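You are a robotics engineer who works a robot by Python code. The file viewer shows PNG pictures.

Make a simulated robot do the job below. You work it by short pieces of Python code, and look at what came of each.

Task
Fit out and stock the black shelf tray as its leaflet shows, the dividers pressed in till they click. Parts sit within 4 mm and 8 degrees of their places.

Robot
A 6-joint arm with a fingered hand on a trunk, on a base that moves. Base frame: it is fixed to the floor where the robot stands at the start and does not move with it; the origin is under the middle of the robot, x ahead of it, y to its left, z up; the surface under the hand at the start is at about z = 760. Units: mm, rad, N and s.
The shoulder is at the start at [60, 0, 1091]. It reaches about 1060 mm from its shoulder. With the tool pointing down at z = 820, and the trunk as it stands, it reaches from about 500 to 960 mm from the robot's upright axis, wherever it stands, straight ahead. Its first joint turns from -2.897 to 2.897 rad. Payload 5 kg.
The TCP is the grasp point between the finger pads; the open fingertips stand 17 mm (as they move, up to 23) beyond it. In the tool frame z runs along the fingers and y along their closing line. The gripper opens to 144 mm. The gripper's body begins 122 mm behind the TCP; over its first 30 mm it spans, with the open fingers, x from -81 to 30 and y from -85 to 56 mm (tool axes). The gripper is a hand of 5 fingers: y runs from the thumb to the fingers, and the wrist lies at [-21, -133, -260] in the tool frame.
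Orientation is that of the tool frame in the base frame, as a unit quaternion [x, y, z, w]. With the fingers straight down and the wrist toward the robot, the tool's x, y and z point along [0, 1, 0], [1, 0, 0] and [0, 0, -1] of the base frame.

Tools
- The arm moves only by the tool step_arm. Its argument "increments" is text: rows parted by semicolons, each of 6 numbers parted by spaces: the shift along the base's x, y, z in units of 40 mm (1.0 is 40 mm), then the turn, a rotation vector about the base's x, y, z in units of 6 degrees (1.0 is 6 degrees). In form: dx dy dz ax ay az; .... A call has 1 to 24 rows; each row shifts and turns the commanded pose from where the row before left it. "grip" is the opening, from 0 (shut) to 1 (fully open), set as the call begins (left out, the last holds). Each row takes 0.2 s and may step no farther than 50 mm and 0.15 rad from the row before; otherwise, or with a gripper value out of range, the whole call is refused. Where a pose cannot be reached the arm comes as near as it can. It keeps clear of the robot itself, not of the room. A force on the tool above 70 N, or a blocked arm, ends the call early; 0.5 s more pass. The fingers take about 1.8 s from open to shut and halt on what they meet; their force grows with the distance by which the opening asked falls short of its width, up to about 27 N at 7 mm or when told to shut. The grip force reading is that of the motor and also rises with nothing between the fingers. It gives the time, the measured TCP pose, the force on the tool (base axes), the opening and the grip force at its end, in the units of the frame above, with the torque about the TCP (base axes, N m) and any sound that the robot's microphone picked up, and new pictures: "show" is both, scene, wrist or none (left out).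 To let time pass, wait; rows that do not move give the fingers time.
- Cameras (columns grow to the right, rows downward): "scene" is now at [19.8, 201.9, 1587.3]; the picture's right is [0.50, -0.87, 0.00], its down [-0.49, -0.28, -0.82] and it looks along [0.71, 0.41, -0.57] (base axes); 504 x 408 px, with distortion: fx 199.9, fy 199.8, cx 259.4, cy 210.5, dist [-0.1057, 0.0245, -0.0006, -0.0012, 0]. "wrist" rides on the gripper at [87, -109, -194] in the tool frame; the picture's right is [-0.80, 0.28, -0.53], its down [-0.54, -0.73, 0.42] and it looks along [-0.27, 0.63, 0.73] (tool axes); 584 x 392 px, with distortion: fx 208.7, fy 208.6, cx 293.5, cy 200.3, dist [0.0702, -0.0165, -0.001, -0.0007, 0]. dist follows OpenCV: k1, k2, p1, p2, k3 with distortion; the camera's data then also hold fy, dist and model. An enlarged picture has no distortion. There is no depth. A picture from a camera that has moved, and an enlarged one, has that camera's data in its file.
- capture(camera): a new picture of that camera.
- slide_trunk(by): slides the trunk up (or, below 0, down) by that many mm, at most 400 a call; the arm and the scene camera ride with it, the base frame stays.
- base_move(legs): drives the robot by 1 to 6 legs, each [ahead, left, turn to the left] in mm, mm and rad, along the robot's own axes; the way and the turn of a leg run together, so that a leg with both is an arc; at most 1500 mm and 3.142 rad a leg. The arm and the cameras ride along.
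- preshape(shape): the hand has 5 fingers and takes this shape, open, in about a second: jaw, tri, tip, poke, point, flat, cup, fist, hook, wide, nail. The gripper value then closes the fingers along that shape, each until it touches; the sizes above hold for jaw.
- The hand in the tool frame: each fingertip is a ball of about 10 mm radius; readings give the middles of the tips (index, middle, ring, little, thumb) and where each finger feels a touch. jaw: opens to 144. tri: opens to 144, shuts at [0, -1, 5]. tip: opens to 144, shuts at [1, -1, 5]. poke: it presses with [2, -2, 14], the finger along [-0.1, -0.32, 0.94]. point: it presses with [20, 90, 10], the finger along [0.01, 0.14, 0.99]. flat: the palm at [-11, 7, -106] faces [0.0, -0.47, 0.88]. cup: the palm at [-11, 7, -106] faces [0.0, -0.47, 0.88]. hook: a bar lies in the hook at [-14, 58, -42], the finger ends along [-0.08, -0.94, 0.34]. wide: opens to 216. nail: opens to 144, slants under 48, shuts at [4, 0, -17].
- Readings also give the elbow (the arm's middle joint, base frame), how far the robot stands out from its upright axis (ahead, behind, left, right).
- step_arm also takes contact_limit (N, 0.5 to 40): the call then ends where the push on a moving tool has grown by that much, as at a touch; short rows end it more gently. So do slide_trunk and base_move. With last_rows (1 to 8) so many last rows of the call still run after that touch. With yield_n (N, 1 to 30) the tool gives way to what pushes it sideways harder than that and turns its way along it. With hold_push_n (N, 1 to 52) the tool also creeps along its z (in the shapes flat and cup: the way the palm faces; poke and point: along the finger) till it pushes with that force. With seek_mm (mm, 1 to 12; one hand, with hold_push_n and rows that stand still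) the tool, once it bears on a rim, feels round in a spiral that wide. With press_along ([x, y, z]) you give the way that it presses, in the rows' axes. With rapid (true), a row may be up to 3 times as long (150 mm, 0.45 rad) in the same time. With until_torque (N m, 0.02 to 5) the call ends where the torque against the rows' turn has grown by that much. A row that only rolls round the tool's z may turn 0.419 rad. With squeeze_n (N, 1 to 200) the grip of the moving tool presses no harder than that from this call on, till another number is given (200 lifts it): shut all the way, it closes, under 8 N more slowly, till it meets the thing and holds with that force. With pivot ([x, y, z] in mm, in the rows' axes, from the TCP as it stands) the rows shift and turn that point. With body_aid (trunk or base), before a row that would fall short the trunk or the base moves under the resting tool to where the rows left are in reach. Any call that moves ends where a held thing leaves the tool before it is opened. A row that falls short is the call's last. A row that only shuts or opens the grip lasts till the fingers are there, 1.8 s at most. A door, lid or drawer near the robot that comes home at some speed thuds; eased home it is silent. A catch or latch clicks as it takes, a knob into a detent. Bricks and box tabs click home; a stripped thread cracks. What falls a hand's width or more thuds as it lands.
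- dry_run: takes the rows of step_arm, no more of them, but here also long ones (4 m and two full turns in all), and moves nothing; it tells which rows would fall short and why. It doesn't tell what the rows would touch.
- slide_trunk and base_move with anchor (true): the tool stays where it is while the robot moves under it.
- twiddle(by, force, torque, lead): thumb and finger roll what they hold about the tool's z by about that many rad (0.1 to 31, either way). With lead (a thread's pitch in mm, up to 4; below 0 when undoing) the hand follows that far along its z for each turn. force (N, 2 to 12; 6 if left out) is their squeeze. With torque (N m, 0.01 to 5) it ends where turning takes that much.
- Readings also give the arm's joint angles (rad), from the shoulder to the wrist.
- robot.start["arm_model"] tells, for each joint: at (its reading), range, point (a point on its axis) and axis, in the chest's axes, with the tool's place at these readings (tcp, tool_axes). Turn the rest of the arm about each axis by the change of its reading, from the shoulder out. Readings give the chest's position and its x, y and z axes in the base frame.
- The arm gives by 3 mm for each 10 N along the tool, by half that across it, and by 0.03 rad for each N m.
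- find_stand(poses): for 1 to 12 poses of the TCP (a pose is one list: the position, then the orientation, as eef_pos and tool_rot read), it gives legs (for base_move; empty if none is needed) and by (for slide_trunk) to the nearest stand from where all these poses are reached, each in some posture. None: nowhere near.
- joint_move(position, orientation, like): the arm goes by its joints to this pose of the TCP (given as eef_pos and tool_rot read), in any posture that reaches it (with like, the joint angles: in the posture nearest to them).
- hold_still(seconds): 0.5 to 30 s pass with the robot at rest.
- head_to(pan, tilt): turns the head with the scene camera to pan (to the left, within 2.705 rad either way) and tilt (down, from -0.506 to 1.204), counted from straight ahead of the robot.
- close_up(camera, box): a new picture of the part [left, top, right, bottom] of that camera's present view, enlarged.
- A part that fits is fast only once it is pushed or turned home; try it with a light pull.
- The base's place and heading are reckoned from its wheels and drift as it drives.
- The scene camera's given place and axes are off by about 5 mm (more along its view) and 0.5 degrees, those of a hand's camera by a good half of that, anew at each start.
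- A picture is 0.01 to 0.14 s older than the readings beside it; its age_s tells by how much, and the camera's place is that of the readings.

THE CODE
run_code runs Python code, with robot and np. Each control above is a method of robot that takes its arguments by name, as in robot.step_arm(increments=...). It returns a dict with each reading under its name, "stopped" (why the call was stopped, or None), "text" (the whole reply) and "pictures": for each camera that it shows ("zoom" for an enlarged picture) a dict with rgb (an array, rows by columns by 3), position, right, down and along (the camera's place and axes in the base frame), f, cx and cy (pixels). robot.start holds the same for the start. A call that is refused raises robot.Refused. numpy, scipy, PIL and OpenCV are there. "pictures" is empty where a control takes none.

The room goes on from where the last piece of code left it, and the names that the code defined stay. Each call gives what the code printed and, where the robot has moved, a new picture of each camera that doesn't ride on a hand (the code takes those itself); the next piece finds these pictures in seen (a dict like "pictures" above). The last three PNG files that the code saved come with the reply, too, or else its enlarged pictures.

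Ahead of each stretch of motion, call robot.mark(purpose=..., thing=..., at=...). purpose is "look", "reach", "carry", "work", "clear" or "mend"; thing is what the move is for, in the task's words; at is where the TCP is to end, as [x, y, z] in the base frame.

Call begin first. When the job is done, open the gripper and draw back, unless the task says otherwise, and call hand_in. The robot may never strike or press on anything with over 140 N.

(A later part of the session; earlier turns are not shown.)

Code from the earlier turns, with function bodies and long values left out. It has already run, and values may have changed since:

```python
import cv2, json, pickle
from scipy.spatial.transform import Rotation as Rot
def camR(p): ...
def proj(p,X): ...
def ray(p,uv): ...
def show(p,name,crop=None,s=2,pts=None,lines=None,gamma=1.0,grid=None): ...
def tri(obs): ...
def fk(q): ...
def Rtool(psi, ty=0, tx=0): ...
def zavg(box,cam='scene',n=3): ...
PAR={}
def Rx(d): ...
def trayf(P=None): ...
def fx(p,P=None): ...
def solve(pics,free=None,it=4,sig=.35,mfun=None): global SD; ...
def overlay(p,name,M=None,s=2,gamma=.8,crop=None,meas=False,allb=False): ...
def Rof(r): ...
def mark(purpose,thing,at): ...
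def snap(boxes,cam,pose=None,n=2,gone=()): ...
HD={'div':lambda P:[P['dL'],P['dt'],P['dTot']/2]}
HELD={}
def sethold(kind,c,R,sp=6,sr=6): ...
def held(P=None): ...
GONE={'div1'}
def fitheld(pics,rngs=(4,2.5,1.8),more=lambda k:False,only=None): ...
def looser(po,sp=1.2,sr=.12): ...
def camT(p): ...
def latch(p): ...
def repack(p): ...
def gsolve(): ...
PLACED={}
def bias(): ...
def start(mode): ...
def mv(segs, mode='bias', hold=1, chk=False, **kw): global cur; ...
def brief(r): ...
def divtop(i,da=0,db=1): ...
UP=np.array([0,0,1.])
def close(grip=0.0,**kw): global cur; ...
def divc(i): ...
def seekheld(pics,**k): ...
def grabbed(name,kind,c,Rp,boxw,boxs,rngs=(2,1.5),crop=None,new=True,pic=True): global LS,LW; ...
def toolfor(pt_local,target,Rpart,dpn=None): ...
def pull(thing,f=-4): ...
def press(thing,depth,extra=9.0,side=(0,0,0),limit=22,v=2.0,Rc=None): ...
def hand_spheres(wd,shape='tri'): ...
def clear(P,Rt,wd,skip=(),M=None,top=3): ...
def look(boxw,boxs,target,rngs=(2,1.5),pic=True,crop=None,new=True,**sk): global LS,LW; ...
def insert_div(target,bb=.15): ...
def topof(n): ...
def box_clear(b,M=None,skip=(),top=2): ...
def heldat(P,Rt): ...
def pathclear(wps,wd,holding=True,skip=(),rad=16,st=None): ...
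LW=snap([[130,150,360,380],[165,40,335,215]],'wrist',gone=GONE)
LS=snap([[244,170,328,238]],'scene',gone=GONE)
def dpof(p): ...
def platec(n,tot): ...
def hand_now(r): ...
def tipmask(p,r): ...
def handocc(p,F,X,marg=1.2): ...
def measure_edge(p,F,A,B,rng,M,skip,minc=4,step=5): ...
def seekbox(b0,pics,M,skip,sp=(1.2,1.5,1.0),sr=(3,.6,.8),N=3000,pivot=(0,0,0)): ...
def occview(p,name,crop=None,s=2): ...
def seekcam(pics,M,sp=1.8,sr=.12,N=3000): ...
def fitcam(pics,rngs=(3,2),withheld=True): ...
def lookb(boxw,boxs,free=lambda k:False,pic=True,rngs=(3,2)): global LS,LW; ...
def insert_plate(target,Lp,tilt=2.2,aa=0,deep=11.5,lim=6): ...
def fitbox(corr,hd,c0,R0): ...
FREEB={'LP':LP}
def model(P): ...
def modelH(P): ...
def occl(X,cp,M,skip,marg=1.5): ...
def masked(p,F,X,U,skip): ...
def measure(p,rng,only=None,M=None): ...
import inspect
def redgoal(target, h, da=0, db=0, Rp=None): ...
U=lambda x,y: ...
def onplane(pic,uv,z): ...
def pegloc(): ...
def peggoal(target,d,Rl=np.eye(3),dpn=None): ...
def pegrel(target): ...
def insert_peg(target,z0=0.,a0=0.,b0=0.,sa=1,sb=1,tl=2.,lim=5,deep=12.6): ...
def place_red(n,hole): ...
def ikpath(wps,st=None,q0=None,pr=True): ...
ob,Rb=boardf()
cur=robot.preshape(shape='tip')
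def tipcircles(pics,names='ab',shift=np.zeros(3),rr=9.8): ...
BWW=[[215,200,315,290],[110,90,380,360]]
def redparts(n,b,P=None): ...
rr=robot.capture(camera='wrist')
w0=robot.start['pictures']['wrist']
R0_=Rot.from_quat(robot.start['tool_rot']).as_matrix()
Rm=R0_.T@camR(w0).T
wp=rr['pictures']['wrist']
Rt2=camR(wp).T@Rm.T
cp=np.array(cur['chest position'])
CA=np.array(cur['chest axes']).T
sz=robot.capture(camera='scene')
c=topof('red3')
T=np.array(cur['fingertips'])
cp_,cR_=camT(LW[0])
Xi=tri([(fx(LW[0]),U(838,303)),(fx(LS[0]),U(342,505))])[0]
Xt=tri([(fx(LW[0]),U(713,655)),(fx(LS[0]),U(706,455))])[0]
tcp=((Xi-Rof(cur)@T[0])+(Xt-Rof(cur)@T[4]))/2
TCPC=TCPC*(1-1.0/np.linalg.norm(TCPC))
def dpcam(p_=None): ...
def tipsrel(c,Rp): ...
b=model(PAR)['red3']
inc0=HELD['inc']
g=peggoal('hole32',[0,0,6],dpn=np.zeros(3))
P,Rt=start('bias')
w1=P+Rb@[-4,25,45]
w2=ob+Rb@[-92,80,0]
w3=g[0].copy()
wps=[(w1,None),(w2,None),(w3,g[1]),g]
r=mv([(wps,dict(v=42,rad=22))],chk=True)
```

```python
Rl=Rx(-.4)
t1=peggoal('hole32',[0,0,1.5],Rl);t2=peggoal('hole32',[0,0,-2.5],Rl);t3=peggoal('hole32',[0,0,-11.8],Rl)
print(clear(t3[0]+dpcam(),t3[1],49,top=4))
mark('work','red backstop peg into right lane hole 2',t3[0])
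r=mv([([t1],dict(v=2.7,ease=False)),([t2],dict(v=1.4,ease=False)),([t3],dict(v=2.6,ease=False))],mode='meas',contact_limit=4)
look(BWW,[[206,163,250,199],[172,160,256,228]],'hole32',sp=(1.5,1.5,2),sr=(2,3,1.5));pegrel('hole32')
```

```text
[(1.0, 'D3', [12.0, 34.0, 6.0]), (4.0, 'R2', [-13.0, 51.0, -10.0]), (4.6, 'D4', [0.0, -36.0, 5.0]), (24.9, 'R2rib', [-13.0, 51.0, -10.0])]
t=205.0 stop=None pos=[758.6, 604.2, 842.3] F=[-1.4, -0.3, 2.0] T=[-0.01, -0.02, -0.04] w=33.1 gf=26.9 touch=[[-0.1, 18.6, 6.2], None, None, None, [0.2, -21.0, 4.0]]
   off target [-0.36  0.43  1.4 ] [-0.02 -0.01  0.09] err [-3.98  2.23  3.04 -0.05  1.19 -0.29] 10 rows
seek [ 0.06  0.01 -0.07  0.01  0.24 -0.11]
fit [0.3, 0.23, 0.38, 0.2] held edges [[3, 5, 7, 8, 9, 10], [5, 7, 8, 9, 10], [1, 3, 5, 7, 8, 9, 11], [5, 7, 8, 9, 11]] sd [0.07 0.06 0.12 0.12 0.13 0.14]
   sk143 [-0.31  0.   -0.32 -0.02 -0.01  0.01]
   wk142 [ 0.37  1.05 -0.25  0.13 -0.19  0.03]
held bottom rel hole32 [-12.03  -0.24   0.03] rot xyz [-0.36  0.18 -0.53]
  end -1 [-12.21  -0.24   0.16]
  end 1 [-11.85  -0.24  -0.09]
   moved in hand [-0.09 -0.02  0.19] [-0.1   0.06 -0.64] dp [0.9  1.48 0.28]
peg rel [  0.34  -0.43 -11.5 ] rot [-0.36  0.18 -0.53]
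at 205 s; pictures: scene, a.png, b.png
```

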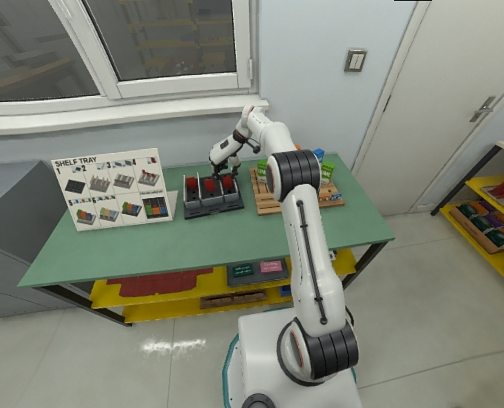

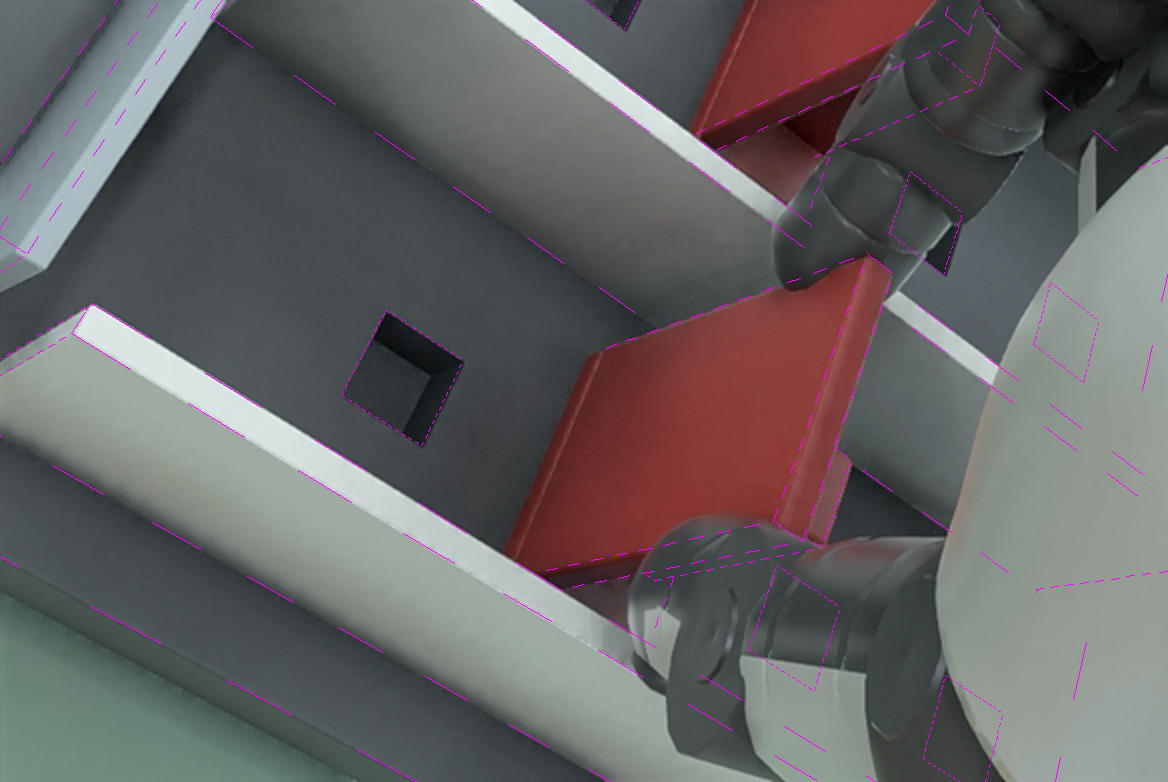

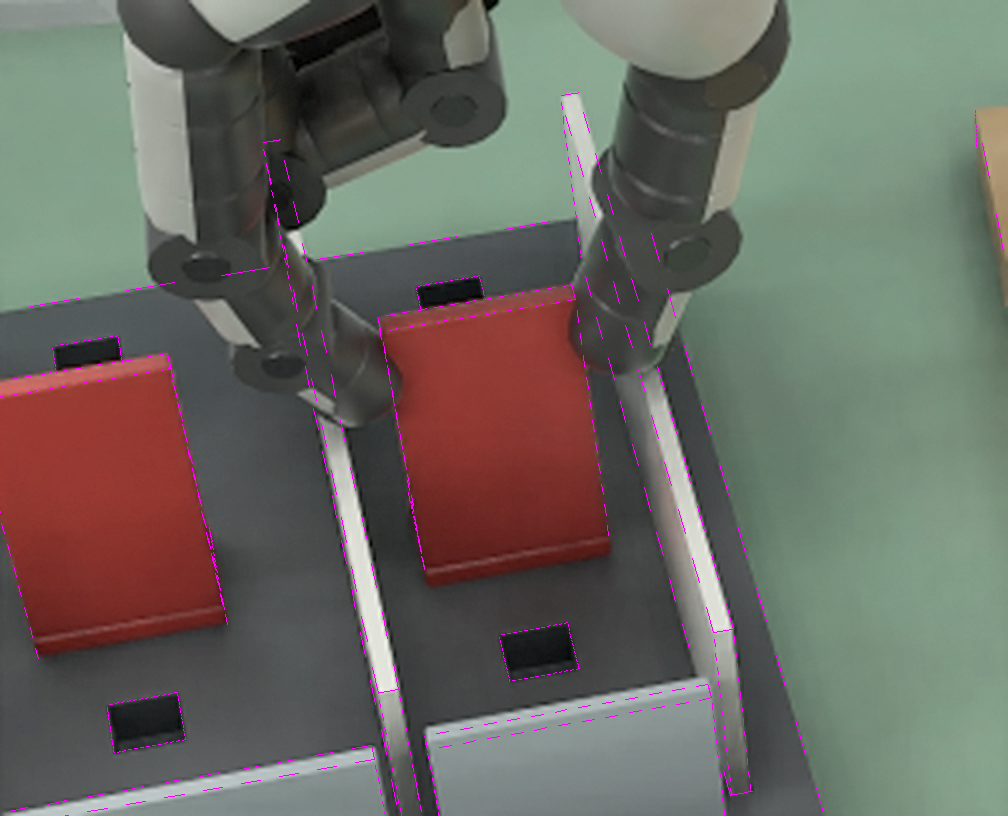

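```python
place_red('R3','hole32');Rheld=HELD.copy()
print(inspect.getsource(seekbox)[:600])
pw_=snap([[150,130,290,260],[130,60,330,240]],'wrist',pose=LW[0]['pose'],gone=GONE);ps_=snap([[184,186,226,220],[208,182,250,216]],'scene',pose=LS[0]['pose'],gone=GONE)
for x in pw_+ps_: tipmask(x,cur)
def fitplaced(n,pics,sp=(1.5,.6,1.),sr=(.6,3,.6)):
    M=model(PAR);b0=M[n];sv=PLACED.pop(n);HD['tmp']=lambda P:b0[2]
    c,Rr,d=seekbox(b0,pics,model(PAR),'held',sp=sp,sr=sr);sethold('tmp',c,Rr,1.5,1.5);fitheld(pics,(2,1.5));b=held();PLACED[n]=sv
    print(n,'centre off',b0[1].T@(b[0]-b0[0]),'rot',np.degrees(Rot.from_matrix(b0[1].T@b[1]).as_rotvec()));return b
FB={n:fitplaced(n,pw_+ps_) for n in('P3','P2','P1')}
M=model(PAR);M.update(FB);overlay(pw_[1],'a',M=M);overlay(ps_[0],'b',M=M);overlay(ps_[1],'c',M=M)
```

```text
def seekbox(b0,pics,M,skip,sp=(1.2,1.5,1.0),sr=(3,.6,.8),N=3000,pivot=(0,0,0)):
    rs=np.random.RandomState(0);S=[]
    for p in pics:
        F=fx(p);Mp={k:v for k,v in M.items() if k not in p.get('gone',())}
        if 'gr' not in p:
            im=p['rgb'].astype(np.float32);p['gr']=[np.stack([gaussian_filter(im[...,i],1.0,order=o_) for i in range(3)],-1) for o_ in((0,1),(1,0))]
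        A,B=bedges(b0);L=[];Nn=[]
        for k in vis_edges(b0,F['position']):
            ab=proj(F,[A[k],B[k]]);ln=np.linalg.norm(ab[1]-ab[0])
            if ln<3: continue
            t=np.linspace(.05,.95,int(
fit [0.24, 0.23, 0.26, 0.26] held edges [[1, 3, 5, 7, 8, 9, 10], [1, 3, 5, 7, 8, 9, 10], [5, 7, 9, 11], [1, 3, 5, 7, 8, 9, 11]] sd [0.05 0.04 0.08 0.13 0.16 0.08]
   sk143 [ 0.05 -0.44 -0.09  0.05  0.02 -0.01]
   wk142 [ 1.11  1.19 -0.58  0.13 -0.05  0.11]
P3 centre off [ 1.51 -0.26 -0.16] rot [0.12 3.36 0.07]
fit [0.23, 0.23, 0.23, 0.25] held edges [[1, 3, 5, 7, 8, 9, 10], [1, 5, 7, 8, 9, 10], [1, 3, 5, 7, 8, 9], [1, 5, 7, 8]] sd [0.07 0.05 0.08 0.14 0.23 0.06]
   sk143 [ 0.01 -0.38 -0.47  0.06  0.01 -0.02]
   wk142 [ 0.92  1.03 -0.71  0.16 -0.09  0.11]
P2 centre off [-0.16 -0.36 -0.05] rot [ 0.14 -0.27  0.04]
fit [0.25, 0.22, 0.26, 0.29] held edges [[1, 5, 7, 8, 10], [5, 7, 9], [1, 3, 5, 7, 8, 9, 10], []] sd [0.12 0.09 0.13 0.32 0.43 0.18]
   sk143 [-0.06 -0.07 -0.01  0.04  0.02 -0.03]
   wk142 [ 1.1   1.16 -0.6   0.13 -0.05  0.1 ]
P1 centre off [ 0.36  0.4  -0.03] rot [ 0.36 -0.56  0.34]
at 205 s; pictures: a.png, b.png, c.png
```

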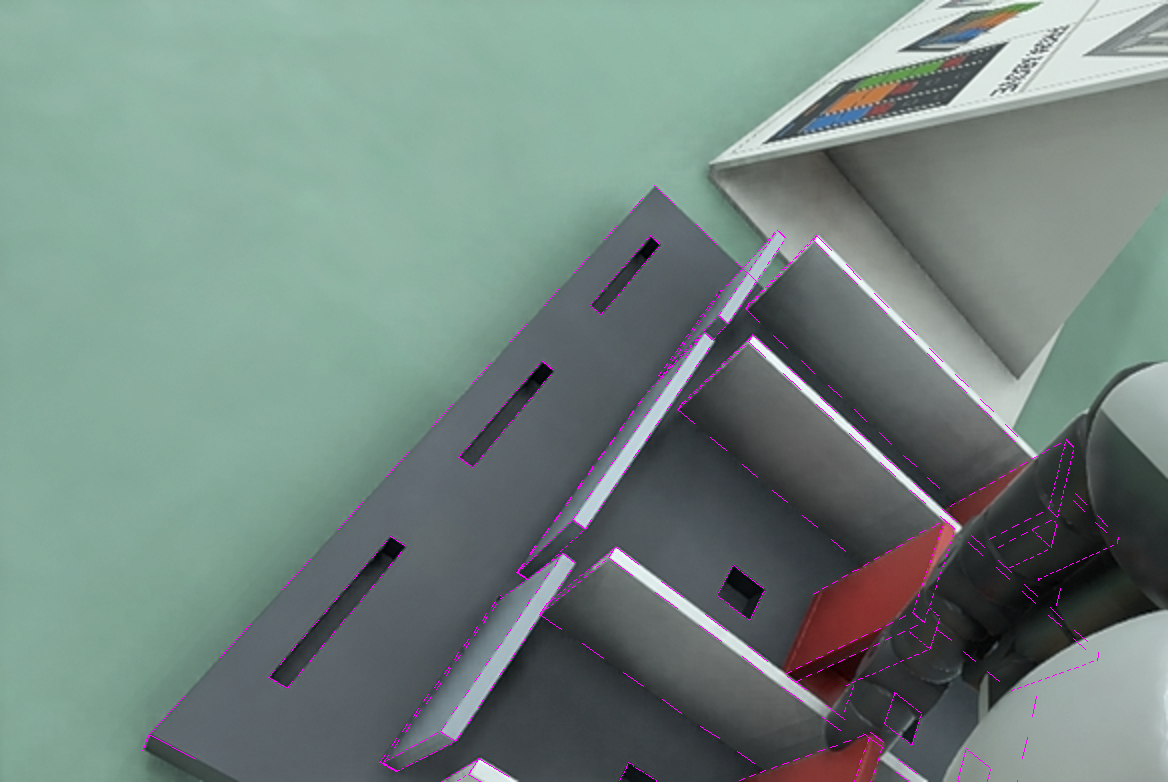

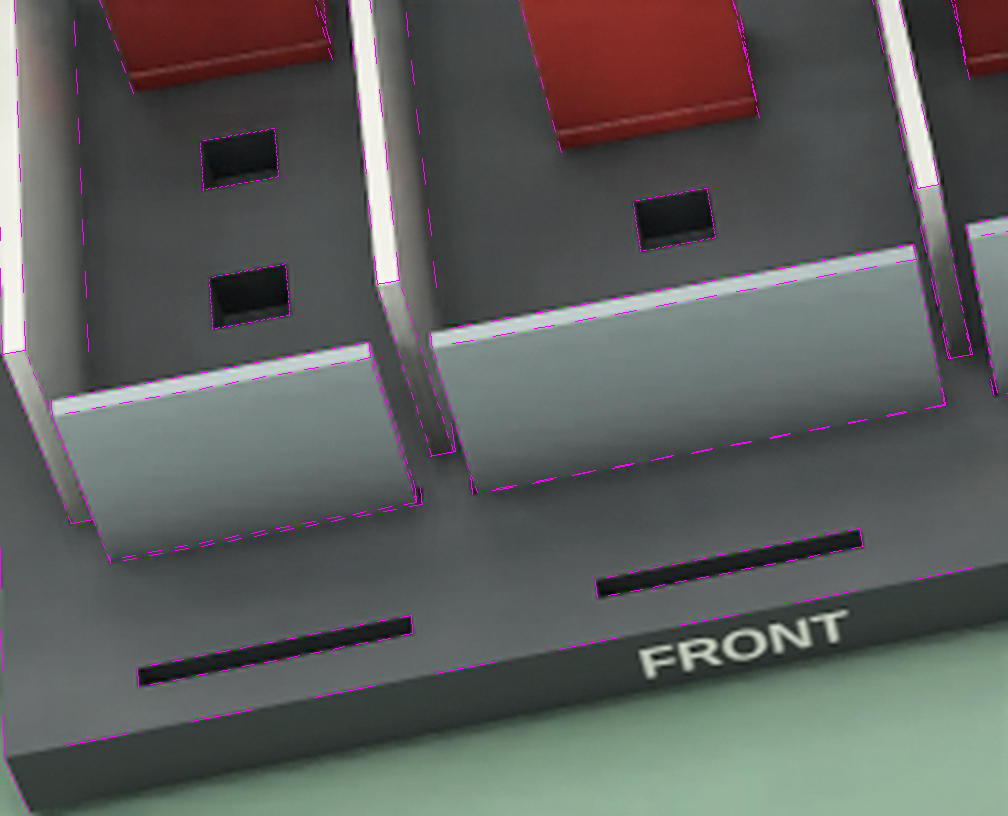

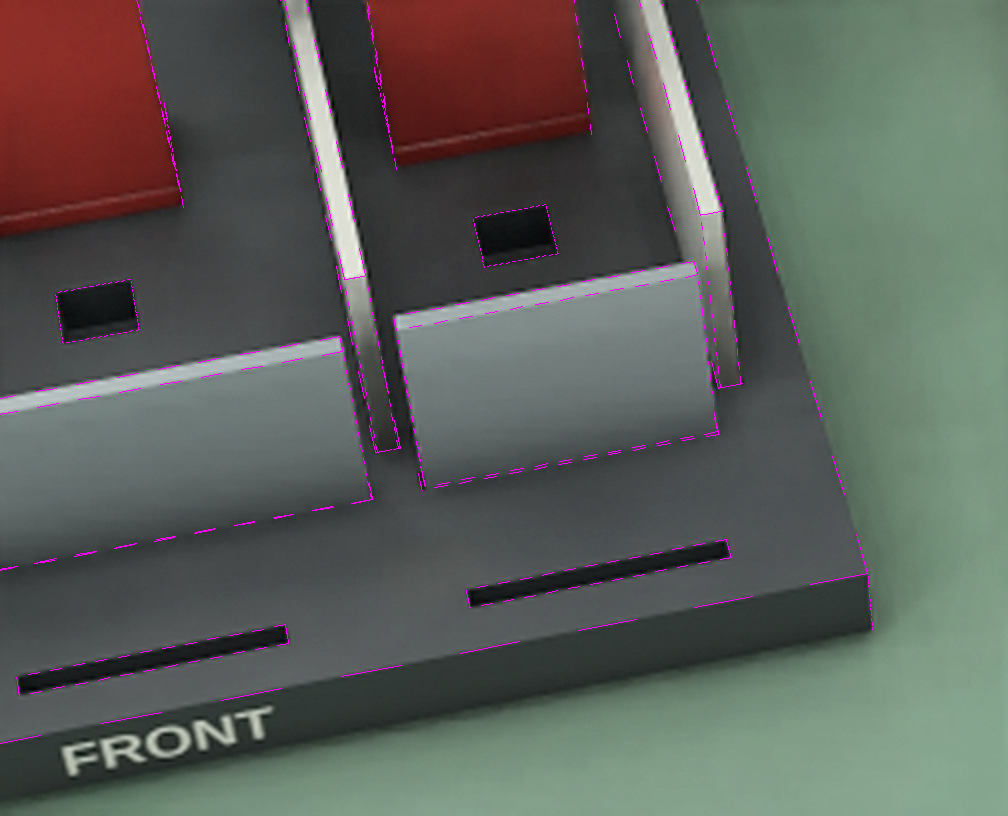

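```python
PLACED.pop('P3');FREEB['P3']=(FB['P3'][0],FB['P3'][1],FB['P3'][2],'plate')
z=zavg([134,188,178,226],'scene',6);show(z,'a',s=2)
z3=zavg([130,140,215,230],'scene',2);z3.update(cam='s',stand=1,pose=LS[0]['pose'],gone=set(GONE))
o,R=trayf();E0=o+R@[-113,185,-18];E1=o+R@[41,168,243]
show(z3,'b',s=2,lines=[proj(fx(z3),[E0,E1])])
w3_=snap([[200,20,400,200]],'wrist',pose=LW[0]['pose'],gone=GONE)[0];show(w3_,'c',s=2,lines=[proj(fx(w3_),[E0,E1])])
```

```text
at 205 s; pictures: a.png, b.png, c.png
```

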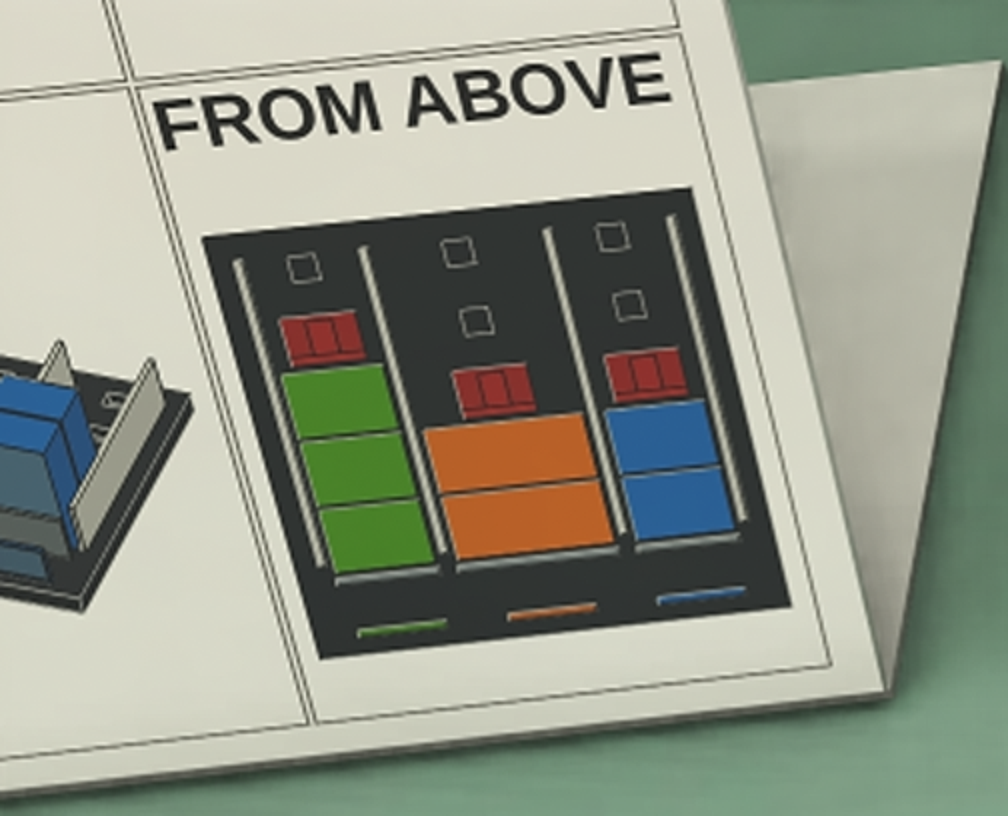

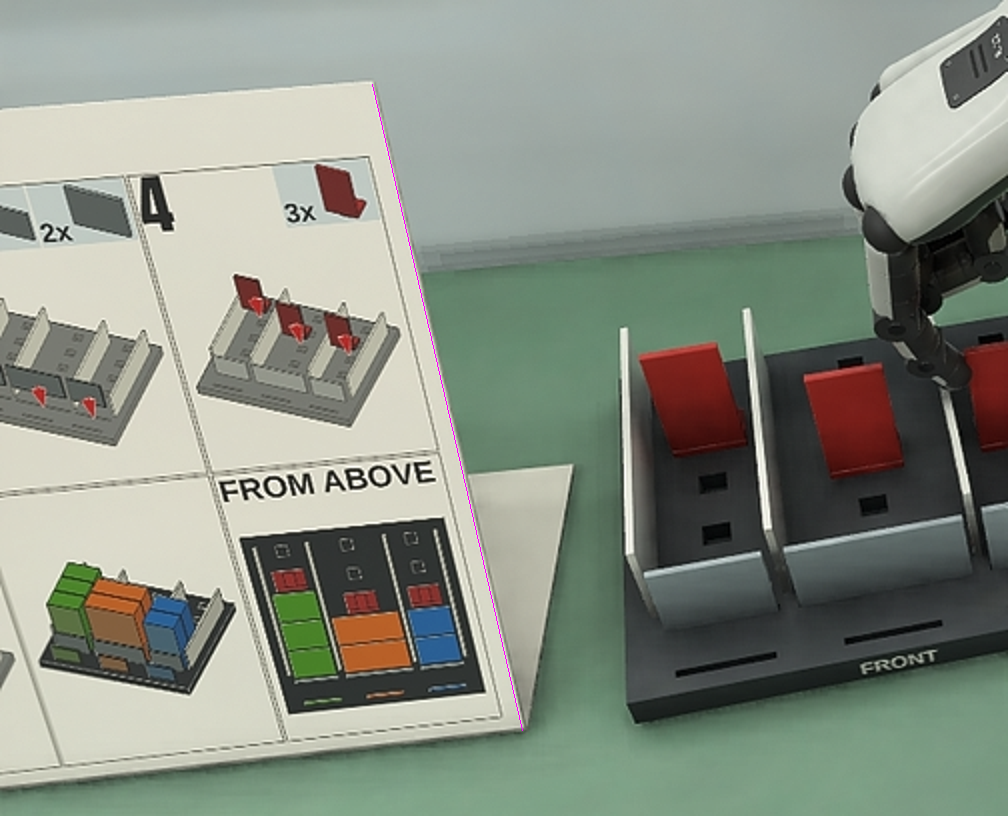

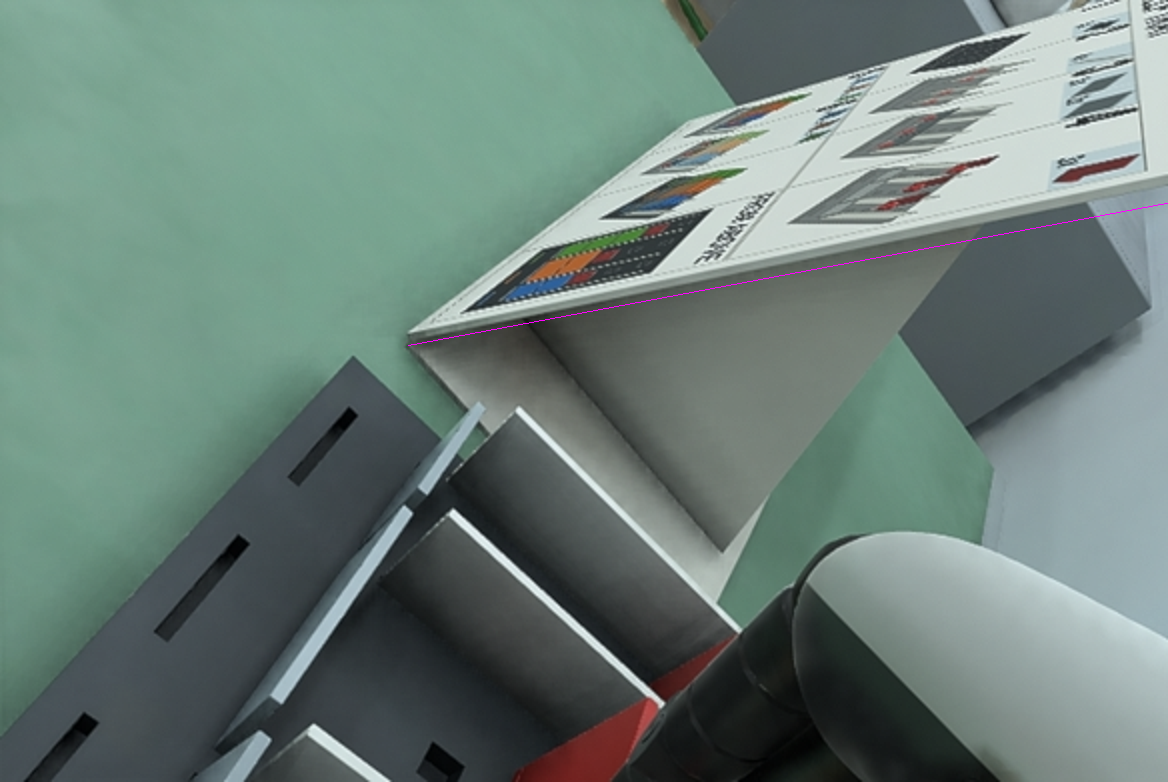

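```python
D,W=PAR['tD'],PAR['tW']
Hm=cv2.getPerspectiveTransform(np.float32([(202,236),(692,187),(792,606),(319,660)]),np.float32([(D,W),(D,-W),(-D,-W),(-D,W)]))
f=lambda *pts:np.round(cv2.perspectiveTransform(np.float32([pts]),Hm)[0],1).tolist()
print('lime',f((283,377),(385,365),(304,441),(402,431),(320,508),(417,499),(335,572),(434,563)))
print('cr',f((424,431),(582,414),(441,495),(599,479),(457,561),(615,544)))
print('soy',f((606,412),(705,401),(622,477),(720,466),(638,541),(735,530)))
print('red',f((292,367),(367,358),(463,418),(537,410),(615,402),(688,395)),'holes',f((304,268),(458,252),(477,321),(612,237),(630,305)),'plates',f((387,573),(538,556),(688,541)),'tags',f((402,629),(552,612),(701,596)))
def plane(pic,a_,b_):
    F=fx(pic);n=np.cross(ray(F,U(*a_))[0],ray(F,U(*b_))[0]);n/=np.linalg.norm(n);return n,n@F['position']
n1,d1=plane(w3_,(411,332),(1168,172));Fs=fx(z3)
for uv in((373,83),(521,728)):
    v=ray(Fs,U(*uv))[0];X=Fs['position']+v*(d1-n1@Fs['position'])/(n1@v);print(R.T@(X-o))
```

```text
lime [[41.29999923706055, 108.80000305175781], [42.0, 54.20000076293945], [3.4000000953674316, 107.0], [3.0999999046325684, 54.400001525878906], [-36.400001525878906, 108.19999694824219], [-37.29999923706055, 56.0], [-74.5999984741211, 109.4000015258789], [-75.80000305175781, 56.0]]
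cr [[1.7000000476837158, 42.900001525878906], [1.7999999523162842, -42.79999923706055], [-36.5, 42.79999923706055], [-37.20000076293945, -43.20000076293945], [-76.19999694824219, 43.5], [-76.5, -43.0]]
soy [[1.399999976158142, -55.79999923706055], [1.7000000476837158, -110.0999984741211], [-37.5, -55.70000076293945], [-37.29999923706055, -109.80000305175781], [-76.30000305175781, -55.79999923706055], [-76.0999984741211, -109.5]]
red [[46.400001525878906, 102.69999694824219], [47.099998474121094, 62.599998474121094], [6.800000190734863, 20.600000381469727], [6.900000095367432, -19.5], [6.699999809265137, -62.0], [6.199999809265137, -101.80000305175781]] holes [[101.69999694824219, 82.69999694824219], [101.9000015258789, 0.699999988079071], [61.70000076293945, 0.10000000149011612], [101.5999984741211, -81.9000015258789], [61.70000076293945, -82.5999984741211]] plates [[-78.5999984741211, 82.19999694824219], [-78.5, -0.20000000298023224], [-79.5999984741211, -82.69999694824219]] tags [[-112.5999984741211, 82.30000305175781], [-112.5999984741211, -0.0], [-113.19999694824219, -82.4000015258789]]
[ 32.47 165.14 248.31]
[-116.15  183.87  -12.22]
at 205 s; pictures: none, as the robot has not moved
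```

```python
o,R=trayf();E0=o+R@[-116,184,-12];E1=o+R@[32.5,165,248]
ez=(E1-E0)/np.linalg.norm(E1-E0);ey=R@np.array([0.22,1,0]);ey-=ez*(ey@ez);ey/=np.linalg.norm(ey);ex=np.cross(ey,ez)
XB={'leaf':((E0+E1)/2+ey*200+ex*3,np.c_[ex,ey,ez],np.array([4,200,np.linalg.norm(E1-E0)/2]),'box'),
    'sill':(Rb@[1140,200,0]+1045*UP,Rb,np.array([30,600,22.]),'box'),'wall':(Rb@[1170,200,0]+1000*UP,Rb,np.array([20,600,600.]),'box')}
_clear=clear
def clear(P,Rt,wd,skip=(),M=None,top=3):
    M=dict(model(PAR) if M is None else M);M.update(XB);return _clear(P,Rt,wd,skip,M,top)
def slotbox(kind,a,b_,h=0):
    hd=np.array(HD[kind](PAR),float);o,R=trayf();return (o+R@[a,b_,h+hd[2]],R,hd,'box')
def gpose(b,dpsi,ty,tx,depth):
    th=np.degrees(np.arctan2(b[1][1,0],b[1][0,0]));Rt=Rtool(th+dpsi,ty,tx);return b[0]+(b[2][2]-depth)*UP-Rt@[0,-1,5],Rt
M=model(PAR);print({n:M[n][2] for n in('lime1','cr1')})
for a in(24,-16.3,-57):
  for tx in(0,-6):
    out=[]
    for h in(0,30,60,90,120):
        P_,R_=gpose(slotbox('c',a,82.4,h),90,-10,tx,17);out.append([c_[0] for c_ in clear(P_,R_,66,top=20) if c_[1]=='leaf'][0])
    print('left lane',a,tx,out)
q0=np.array(cur['joint angles']);st0=start('meas')
def trial(n,dpsi,ty,tx,depth,wd,kind,a,b_,skip=()):
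    M=model(PAR);g0=gpose(M[n],dpsi,ty,tx,depth);g1=gpose(slotbox(kind,a,b_),dpsi,ty,tx,depth)
    print(n,dpsi,ty,tx,clear(*g0,wd,skip=(n,)+skip),'|',clear(g0[0]+135*UP,g0[1],wd,top=1),'|',clear(*g1,wd,top=2))
    ikpath([(g0[0]+135*UP,g0[1]),g0,(g1[0]+135*UP,g1[1]),g1])
trial('soy2',0,0,-4,15,52,'c',-14.7,-82.4)
trial('soy1',90,-10,-2,17,70,'c',-54.7,-82.4)
trial('lime2',0,0,-4,15,52,'c',24,82.4,('soy1','soy2'))
trial('lime3',90,-10,-4,17,70,'c',-16.3,82.4,('soy1','soy2','lime2'))
trial('lime1',90,-10,-4,17,70,'c',-57,82.4,('soy1','soy2','lime2'))
trial('cr1',0,0,-4,17,54,'k',-16,0,('soy1','soy2','lime2','lime1','lime3'))
trial('cr2',90,-15,-1,8,100,'k',-57,0,('soy1','soy2','lime2','lime1','lime3','cr1'))
```

```text
{'lime1': array([18.09, 26.84, 52.16]), 'cr1': array([18.9 , 42.99, 59.4 ])}
left lane 24 0 [20.6, 12.8, 4.9, -2.8, -0.7]
left lane 24 -6 [26.6, 17.0, 7.4, 2.3, 6.5]
left lane -16.3 0 [7.0, 2.2, 5.7, 14.3, 23.0]
left lane -16.3 -6 [9.0, 7.7, 12.4, 19.4, 26.7]
left lane -57 0 [12.8, 21.4, 30.1, 40.1, 51.9]
left lane -57 -6 [19.1, 26.2, 33.9, 44.2, 55.0]
soy2 0 0 -4 [(35.3, 'lime3', [1.0, -48.0, -22.0]), (41.7, 'cr2', [15.0, 55.0, -32.0]), (54.7, 'lime2', [1.0, -45.0, -15.0])] | [(39.4, 'sill', [-12.0, 70.0, -40.0])] | [(13.4, 'R3', [-13.0, 36.0, 6.0]), (33.2, 'R3rib', [12.0, 36.0, 6.0])]
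    [ 984.  184. 1000.] err 42.6 [ 0.52  1.07  0.21  0.12  1.65 -1.49]
    [984. 184. 865.] err 34.0 [ 0.52  1.24  0.21  0.17  1.56 -1.54]
    [ 739.  595. 1003.] err 0.0 [-0.26  0.25  1.46 -0.37  0.84  0.01]
    [739. 595. 868.] err 0.0 [-0.26  0.33  1.69 -0.37  0.48  0.22]
soy1 90 -10 -2 [(15.9, 'cr1', [-13.0, 45.0, 6.0]), (31.1, 'lime2', [1.0, -52.0, -15.0]), (44.9, 'lime3', [1.0, -54.0, -22.0])] | [(99.5, 'cr1', [-13.0, 45.0, 6.0])] | [(31.4, 'D4', [0.0, -46.0, 5.0]), (32.2, 'D3', [12.0, 45.0, 6.0])]
    [816. 264. 998.] err 0.0 [ 0.45  0.9   0.47 -0.2   2.41 -2.81]
    [816. 264. 863.] err 0.0 [ 0.45  0.81  0.94  0.05  1.93 -2.77]
    [ 700.  579. 1000.] err 0.0 [-0.05  0.51  1.09  0.16  1.75 -2.29]
    [700. 579. 865.] err 0.0 [-0.05  0.56  1.35  0.33  1.44 -2.37]
lime2 0 0 -4 [(18.1, 'cr1', [2.0, -49.0, -30.0]), (36.1, 'cr2', [15.0, 53.0, -26.0]), (45.3, 'lime3', [-13.0, 36.0, 6.0])] | [(97.2, 'cr1', [0.0, -37.0, 5.0])] | [(12.8, 'R1', [-13.0, 36.0, 6.0]), (33.2, 'R1rib', [12.0, 36.0, 6.0])]
    [ 895.  229. 1000.] err 0.0 [ 0.28  0.42  1.23 -0.44  0.92  0.06]
    [895. 229. 865.] err 0.0 [ 0.28  0.48  1.48 -0.44  0.57  0.28]
    [ 711.  761. 1003.] err 0.0 [-0.52  0.52  1.08 -0.62  1.04  0.25]
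    [711. 761. 868.] err 0.0 [-0.52  0.56  1.35 -0.66  0.71  0.53]
lime3 90 -10 -4 [(55.1, 'cr1', [15.0, 62.0, -32.0]), (73.7, 'board', [0.0, -46.0, 5.0]), (81.5, 'cr2', [-12.0, 75.0, -40.0])] | [(105.8, 'lime3', [0.0, -46.0, 5.0])] | [(7.0, 'leaf', [-12.0, 75.0, -40.0]), (21.9, 'R2', [0.0, -46.0, 5.0])]
    [876. 143. 998.] err 0.0 [ 0.62  0.78  0.68  0.16  1.76 -2.08]
    [876. 143. 863.] err 0.0 [ 0.62  0.76  1.04  0.35  1.42 -2.18]
    [ 672.  746. 1000.] err 0.0 [-0.29  0.72  0.78  0.19  1.65 -2.  ]
    [672. 746. 865.] err 0.0 [-0.29  0.71  1.11  0.38  1.34 -2.11]
lime1 90 -10 -4 [(69.2, 'cr1', [1.0, -54.0, -22.0]), (73.7, 'board', [0.0, -46.0, 5.0]), (98.8, 'cr2', [-54.0, 5.0, -72.0])] | [(105.8, 'lime1', [0.0, -46.0, 5.0])] | [(16.1, 'leaf', [-12.0, 71.0, -32.0]), (29.3, 'D2', [0.0, -46.0, 5.0])]
    [846. 442. 998.] err 0.0 [ 0.18  0.57  1.02  0.25  1.38 -1.77]
    [846. 442. 863.] err 0.0 [ 0.18  0.61  1.29  0.47  1.09 -1.9 ]
    [ 634.  730. 1000.] err 0.0 [-0.3   0.54  1.05  0.25  1.54 -2.01]
    [634. 730. 865.] err 0.0 [-0.3   0.58  1.32  0.44  1.26 -2.13]
cr1 0 0 -4 [(31.3, 'cr2', [14.0, 49.0, -15.0]), (88.7, 'board', [0.0, -38.0, 5.0]), (107.0, 'sill', [87.0, -109.0, -194.0])] | [(106.3, 'cr1', [0.0, -38.0, 5.0])] | [(25.1, 'R2', [12.0, 37.0, 6.0]), (45.7, 'R2rib', [12.0, 37.0, 6.0])]
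    [ 885.  308. 1013.] err 0.0 [ 0.01  0.67  0.83 -1.19  1.69  0.75]
    [885. 308. 878.] err 0.0 [ 0.01  0.67  1.16 -1.13  1.37  1.1 ]
    [ 706.  670. 1015.] err 0.0 [-0.41  0.3   1.36 -0.52  0.93  0.18]
    [706. 670. 880.] err 0.0 [-0.41  0.37  1.61 -0.56  0.59  0.44]
cr2 90 -15 -1 [(42.6, 'sill', [-55.0, 32.0, -118.0]), (77.9, 'wall', [-58.0, 28.0, -78.0]), (97.8, 'board', [12.0, 60.0, 6.0])] | [(54.1, 'sill', [-54.0, 5.0, -72.0])] | [(52.9, 'D2', [12.0, 60.0, 6.0]), (54.8, 'D3', [0.0, -61.0, 5.0])]
    [ 973.  322. 1022.] err 85.3 [ 0.37  1.06  0.21  0.08  2.   -2.5 ]
    [973. 322. 887.] err 76.2 [ 0.36  1.21  0.21  0.09  1.93 -2.55]
    [ 666.  654. 1024.] err 38.6 [-0.19  0.43  1.15  0.21  1.55 -2.13]
    [666. 654. 889.] err 0.0 [-0.19  0.47  1.43  0.41  1.25 -2.25]
at 205 s; pictures: none, as the robot has not moved
```

```python
mark('clear','red backstop in right lane',np.array(cur['eef_pos'])+35*UP)
close(0.335)
P,Rt=start('bias');M=model(PAR);g0=gpose(M['soy1'],90,-10,-2,17)
hov=g0[0]+Rb@[-8,0,52];w1=P+52*UP;w2=ob+Rb@[-35,130,0];w2[2]=hov[2]+3
wps=[(w1,None),(w2,g0[1]),(hov,g0[1])]
pathclear(wps,48,holding=False,rad=24);print(clear(hov,g0[1],144))
mark('reach','soy carton',g0[0])
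r=mv([(wps,dict(v=44,rad=24))],chk=True)
cur=robot.preshape(shape='tri');brief(cur)
BWC=[[170,150,370,330],[110,90,420,380]]
dp=lookb(BWC,[[280,146,330,190],[244,146,340,226]],free=lambda k:k in('soy1x','soy1y','soy1t'))
print([PAR['soy1'+k] for k in 'xyt'],dpcam())
```

```text
t=206.5 stop=None pos=[761.2, 602.5, 840.8] F=[2.6, -4.9, 3.6] T=[-0.01, -0.02, 0.0] w=50.3 gf=0.1 mean force=[0.5, -1.95, 1.77] touch=[[5.8, 33.6, 17.6], None, None, None, None]
hand [(5.3, 'R3'), (12.5, 'R2'), (13.3, 'D3'), (16.9, 'D4')] part []
[(39.3, 'lime3', [0.0, -83.0, 5.0]), (44.3, 'lime2', [0.0, -83.0, 5.0]), (53.3, 'soy1', [0.0, -83.0, 5.0])]
ik err 0.0 min [-0.07  0.58  0.89 -0.01  1.59 -2.77] max [ 0.46  0.79  1.19  0.18  2.04 -2.26] step [0.07 0.06 0.09 0.05 0.08 0.07]
t=209.8 stop=None pos=[809.8, 262.7, 915.9] F=[0.5, -0.9, 0.2] T=[0.03, 0.02, -0.01] w=50.0 gf=0.1
   off target [1.09 1.   0.66] [-0.12  0.18  0.07] err [-2.5   1.78  1.41  0.18  1.2  -0.17] 12 rows
t=210.7 stop=None pos=[809.7, 262.9, 915.9] F=[0.1, 0.2, -0.1] T=[-0.02, 0.01, -0.03] w=134.3 gf=0.0
fit [0.42, 0.26, 0.4, 0.26] [ 0.22 -1.27  0.65 -0.16  0.01  0.04] dp [ 0.1  -1.7   0.23]
[np.float64(817.1740498111867), np.float64(263.45128642180686), np.float64(16.31058254501932)] [ 2.01 -0.19 -3.76]
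at 211 s; pictures: scene, a.png, b.png
```

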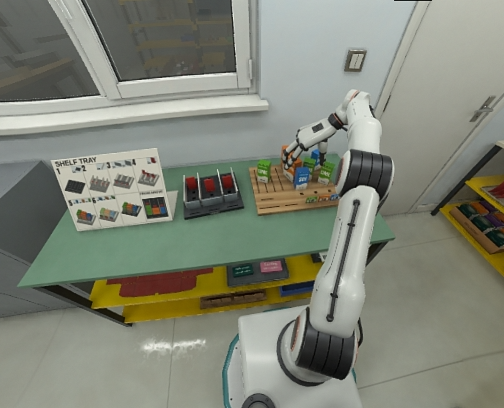

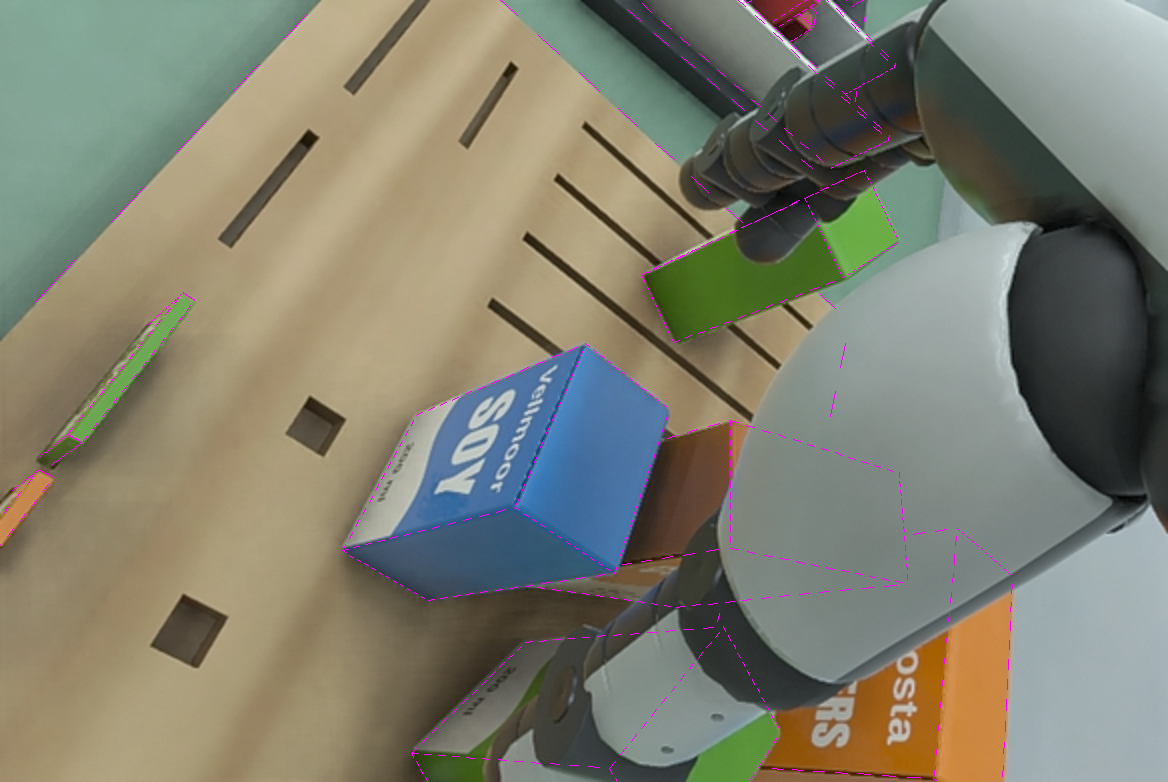

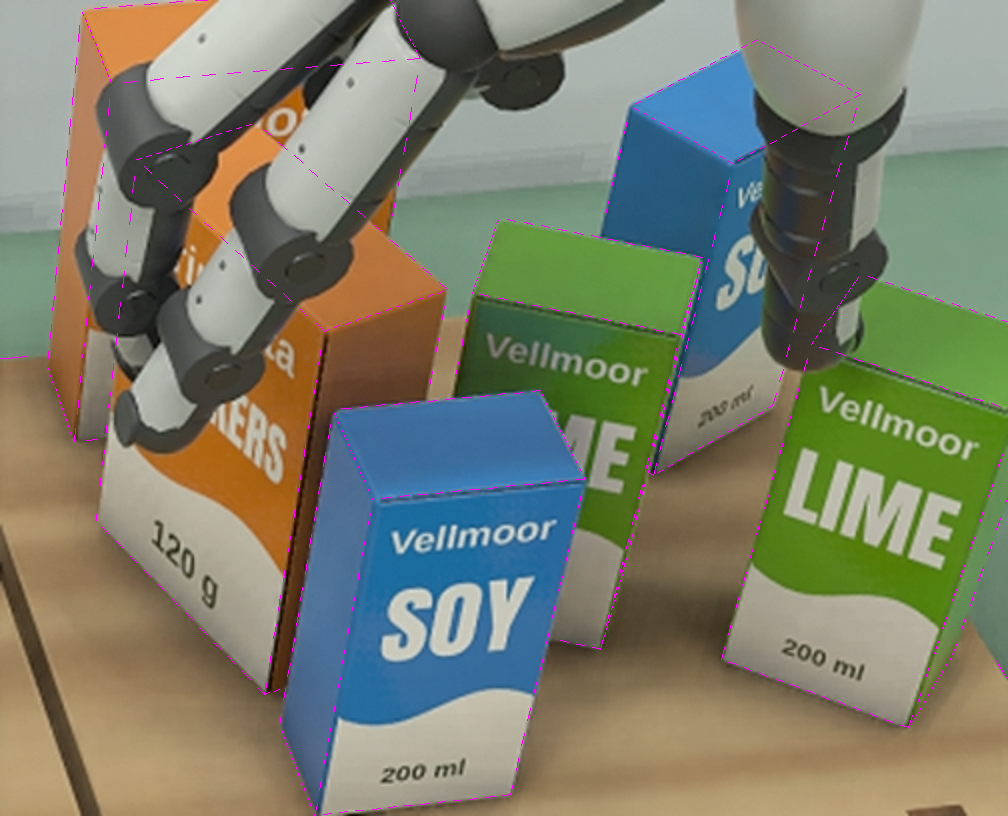

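```python
DPS=[dpcam()]
def grip_carton(n,kind,boxs,sq=12,pic=True):
    close(0.0,squeeze_n=sq);print(cur['fingertips'])
    b=model(PAR)[n];GONE.add(n)
    global LW,LS
    LW=snap(BWC,'wrist',gone=GONE);LS=snap(boxs,'scene',gone=GONE) if boxs else []
    po=LW[0]['pose'];looser(po);poses={p['pose'] for p in LW+LS}
    for p in LW+LS: tipmask(p,cur)
    sethold(kind,b[0],b[1],2.0,2.5);seekcam(LW,modelH(PAR))
    for rng in(4,2.5):
        for p in LW+LS: measure(p,rng,M=modelH(PAR),only=lambda n:n!='held')
        solve(LW+LS,free=lambda k:k.startswith('p_') and k[2:-2] in poses,it=2)
    seekheld(LW+LS,sp=(2,2,.7),sr=(1.2,1.2,2));fitheld(LW+LS,(2.5,1.5));latch(LW[0]);h=held()
    print('moved',b[1].T@(h[0]-b[0]),np.degrees(Rot.from_matrix(b[1].T@h[1]).as_rotvec()));tipsrel(h[0]+h[1][:,2]*h[2][2],h[1]);DPS.append(dpcam())
    if pic:
        overlay(LW[0],'a',M=modelH(PAR))
        if LS: overlay(LS[0],'b',M=modelH(PAR))
g0=gpose(model(PAR)['soy1'],90,-10,-2,17);tg=g0[0]-dpcam()
P,Rt=start('meas')
r=mv([([(tg+Rb@[-2,0,24],g0[1])],dict(v=6,ease=False)),([(tg,g0[1])],dict(v=12))],mode='meas',grip=0.5,hold=0)
grip_carton('soy1','c',[[280,150,330,194]])
```

```text
t=213.1 stop=None pos=[812.4, 262.7, 865.8] F=[-0.3, 0.2, 0.0] T=[-0.02, 0.0, 0.02] w=71.0 gf=0.1
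   off target [-1.7  -1.49 -1.2 ] [-0.12 -0.38 -0.12] err [-4.29  0.5   0.21  0.07  0.82 -0.29] 9 rows
t=214.8 stop=None pos=[812.4, 262.9, 865.8] F=[0.0, 0.7, 0.0] T=[-0.04, -0.01, -0.03] w=49.2 gf=12.2 mean force=[-0.14, 0.05, 0.15] touch=[[12.4, 25.0, 5.4], [-12.4, 25.8, 4.8], None, None, [0.0, -29.0, 3.9]]
[[11.7, 33.9, 6.5], [-12.0, 33.1, 5.2], [-34.4, -10.3, -85.1], [-50.9, -11.2, -94.2], [-0.7, -37.2, 4.3]]
seek [-0.86 -0.61  0.65  0.27  0.77  0.35]
fit [0.33, 0.28, 0.37] held edges [[0, 1, 3, 4, 5, 8, 9, 10], [0, 1, 3, 4, 5, 8, 9, 10], [1, 2, 3, 4, 5, 7, 8, 9, 11]] sd [0.09 0.07 0.11 0.07 0.08 0.14]
   wk146 [ 0.06 -1.58  0.85 -0.1  -0.07  0.03]
   sk147 [-0.37 -0.09  0.07  0.03  0.03 -0.  ]
moved [-0.83 -0.52  0.85] [ 0.24  0.26 -0.42]
index [-12.77  35.27 -20.82]
middle [ 10.29  34.6  -15.21]
thumb [ -0.16 -35.78 -18.24]
at 215 s; pictures: scene, a.png, b.png
```

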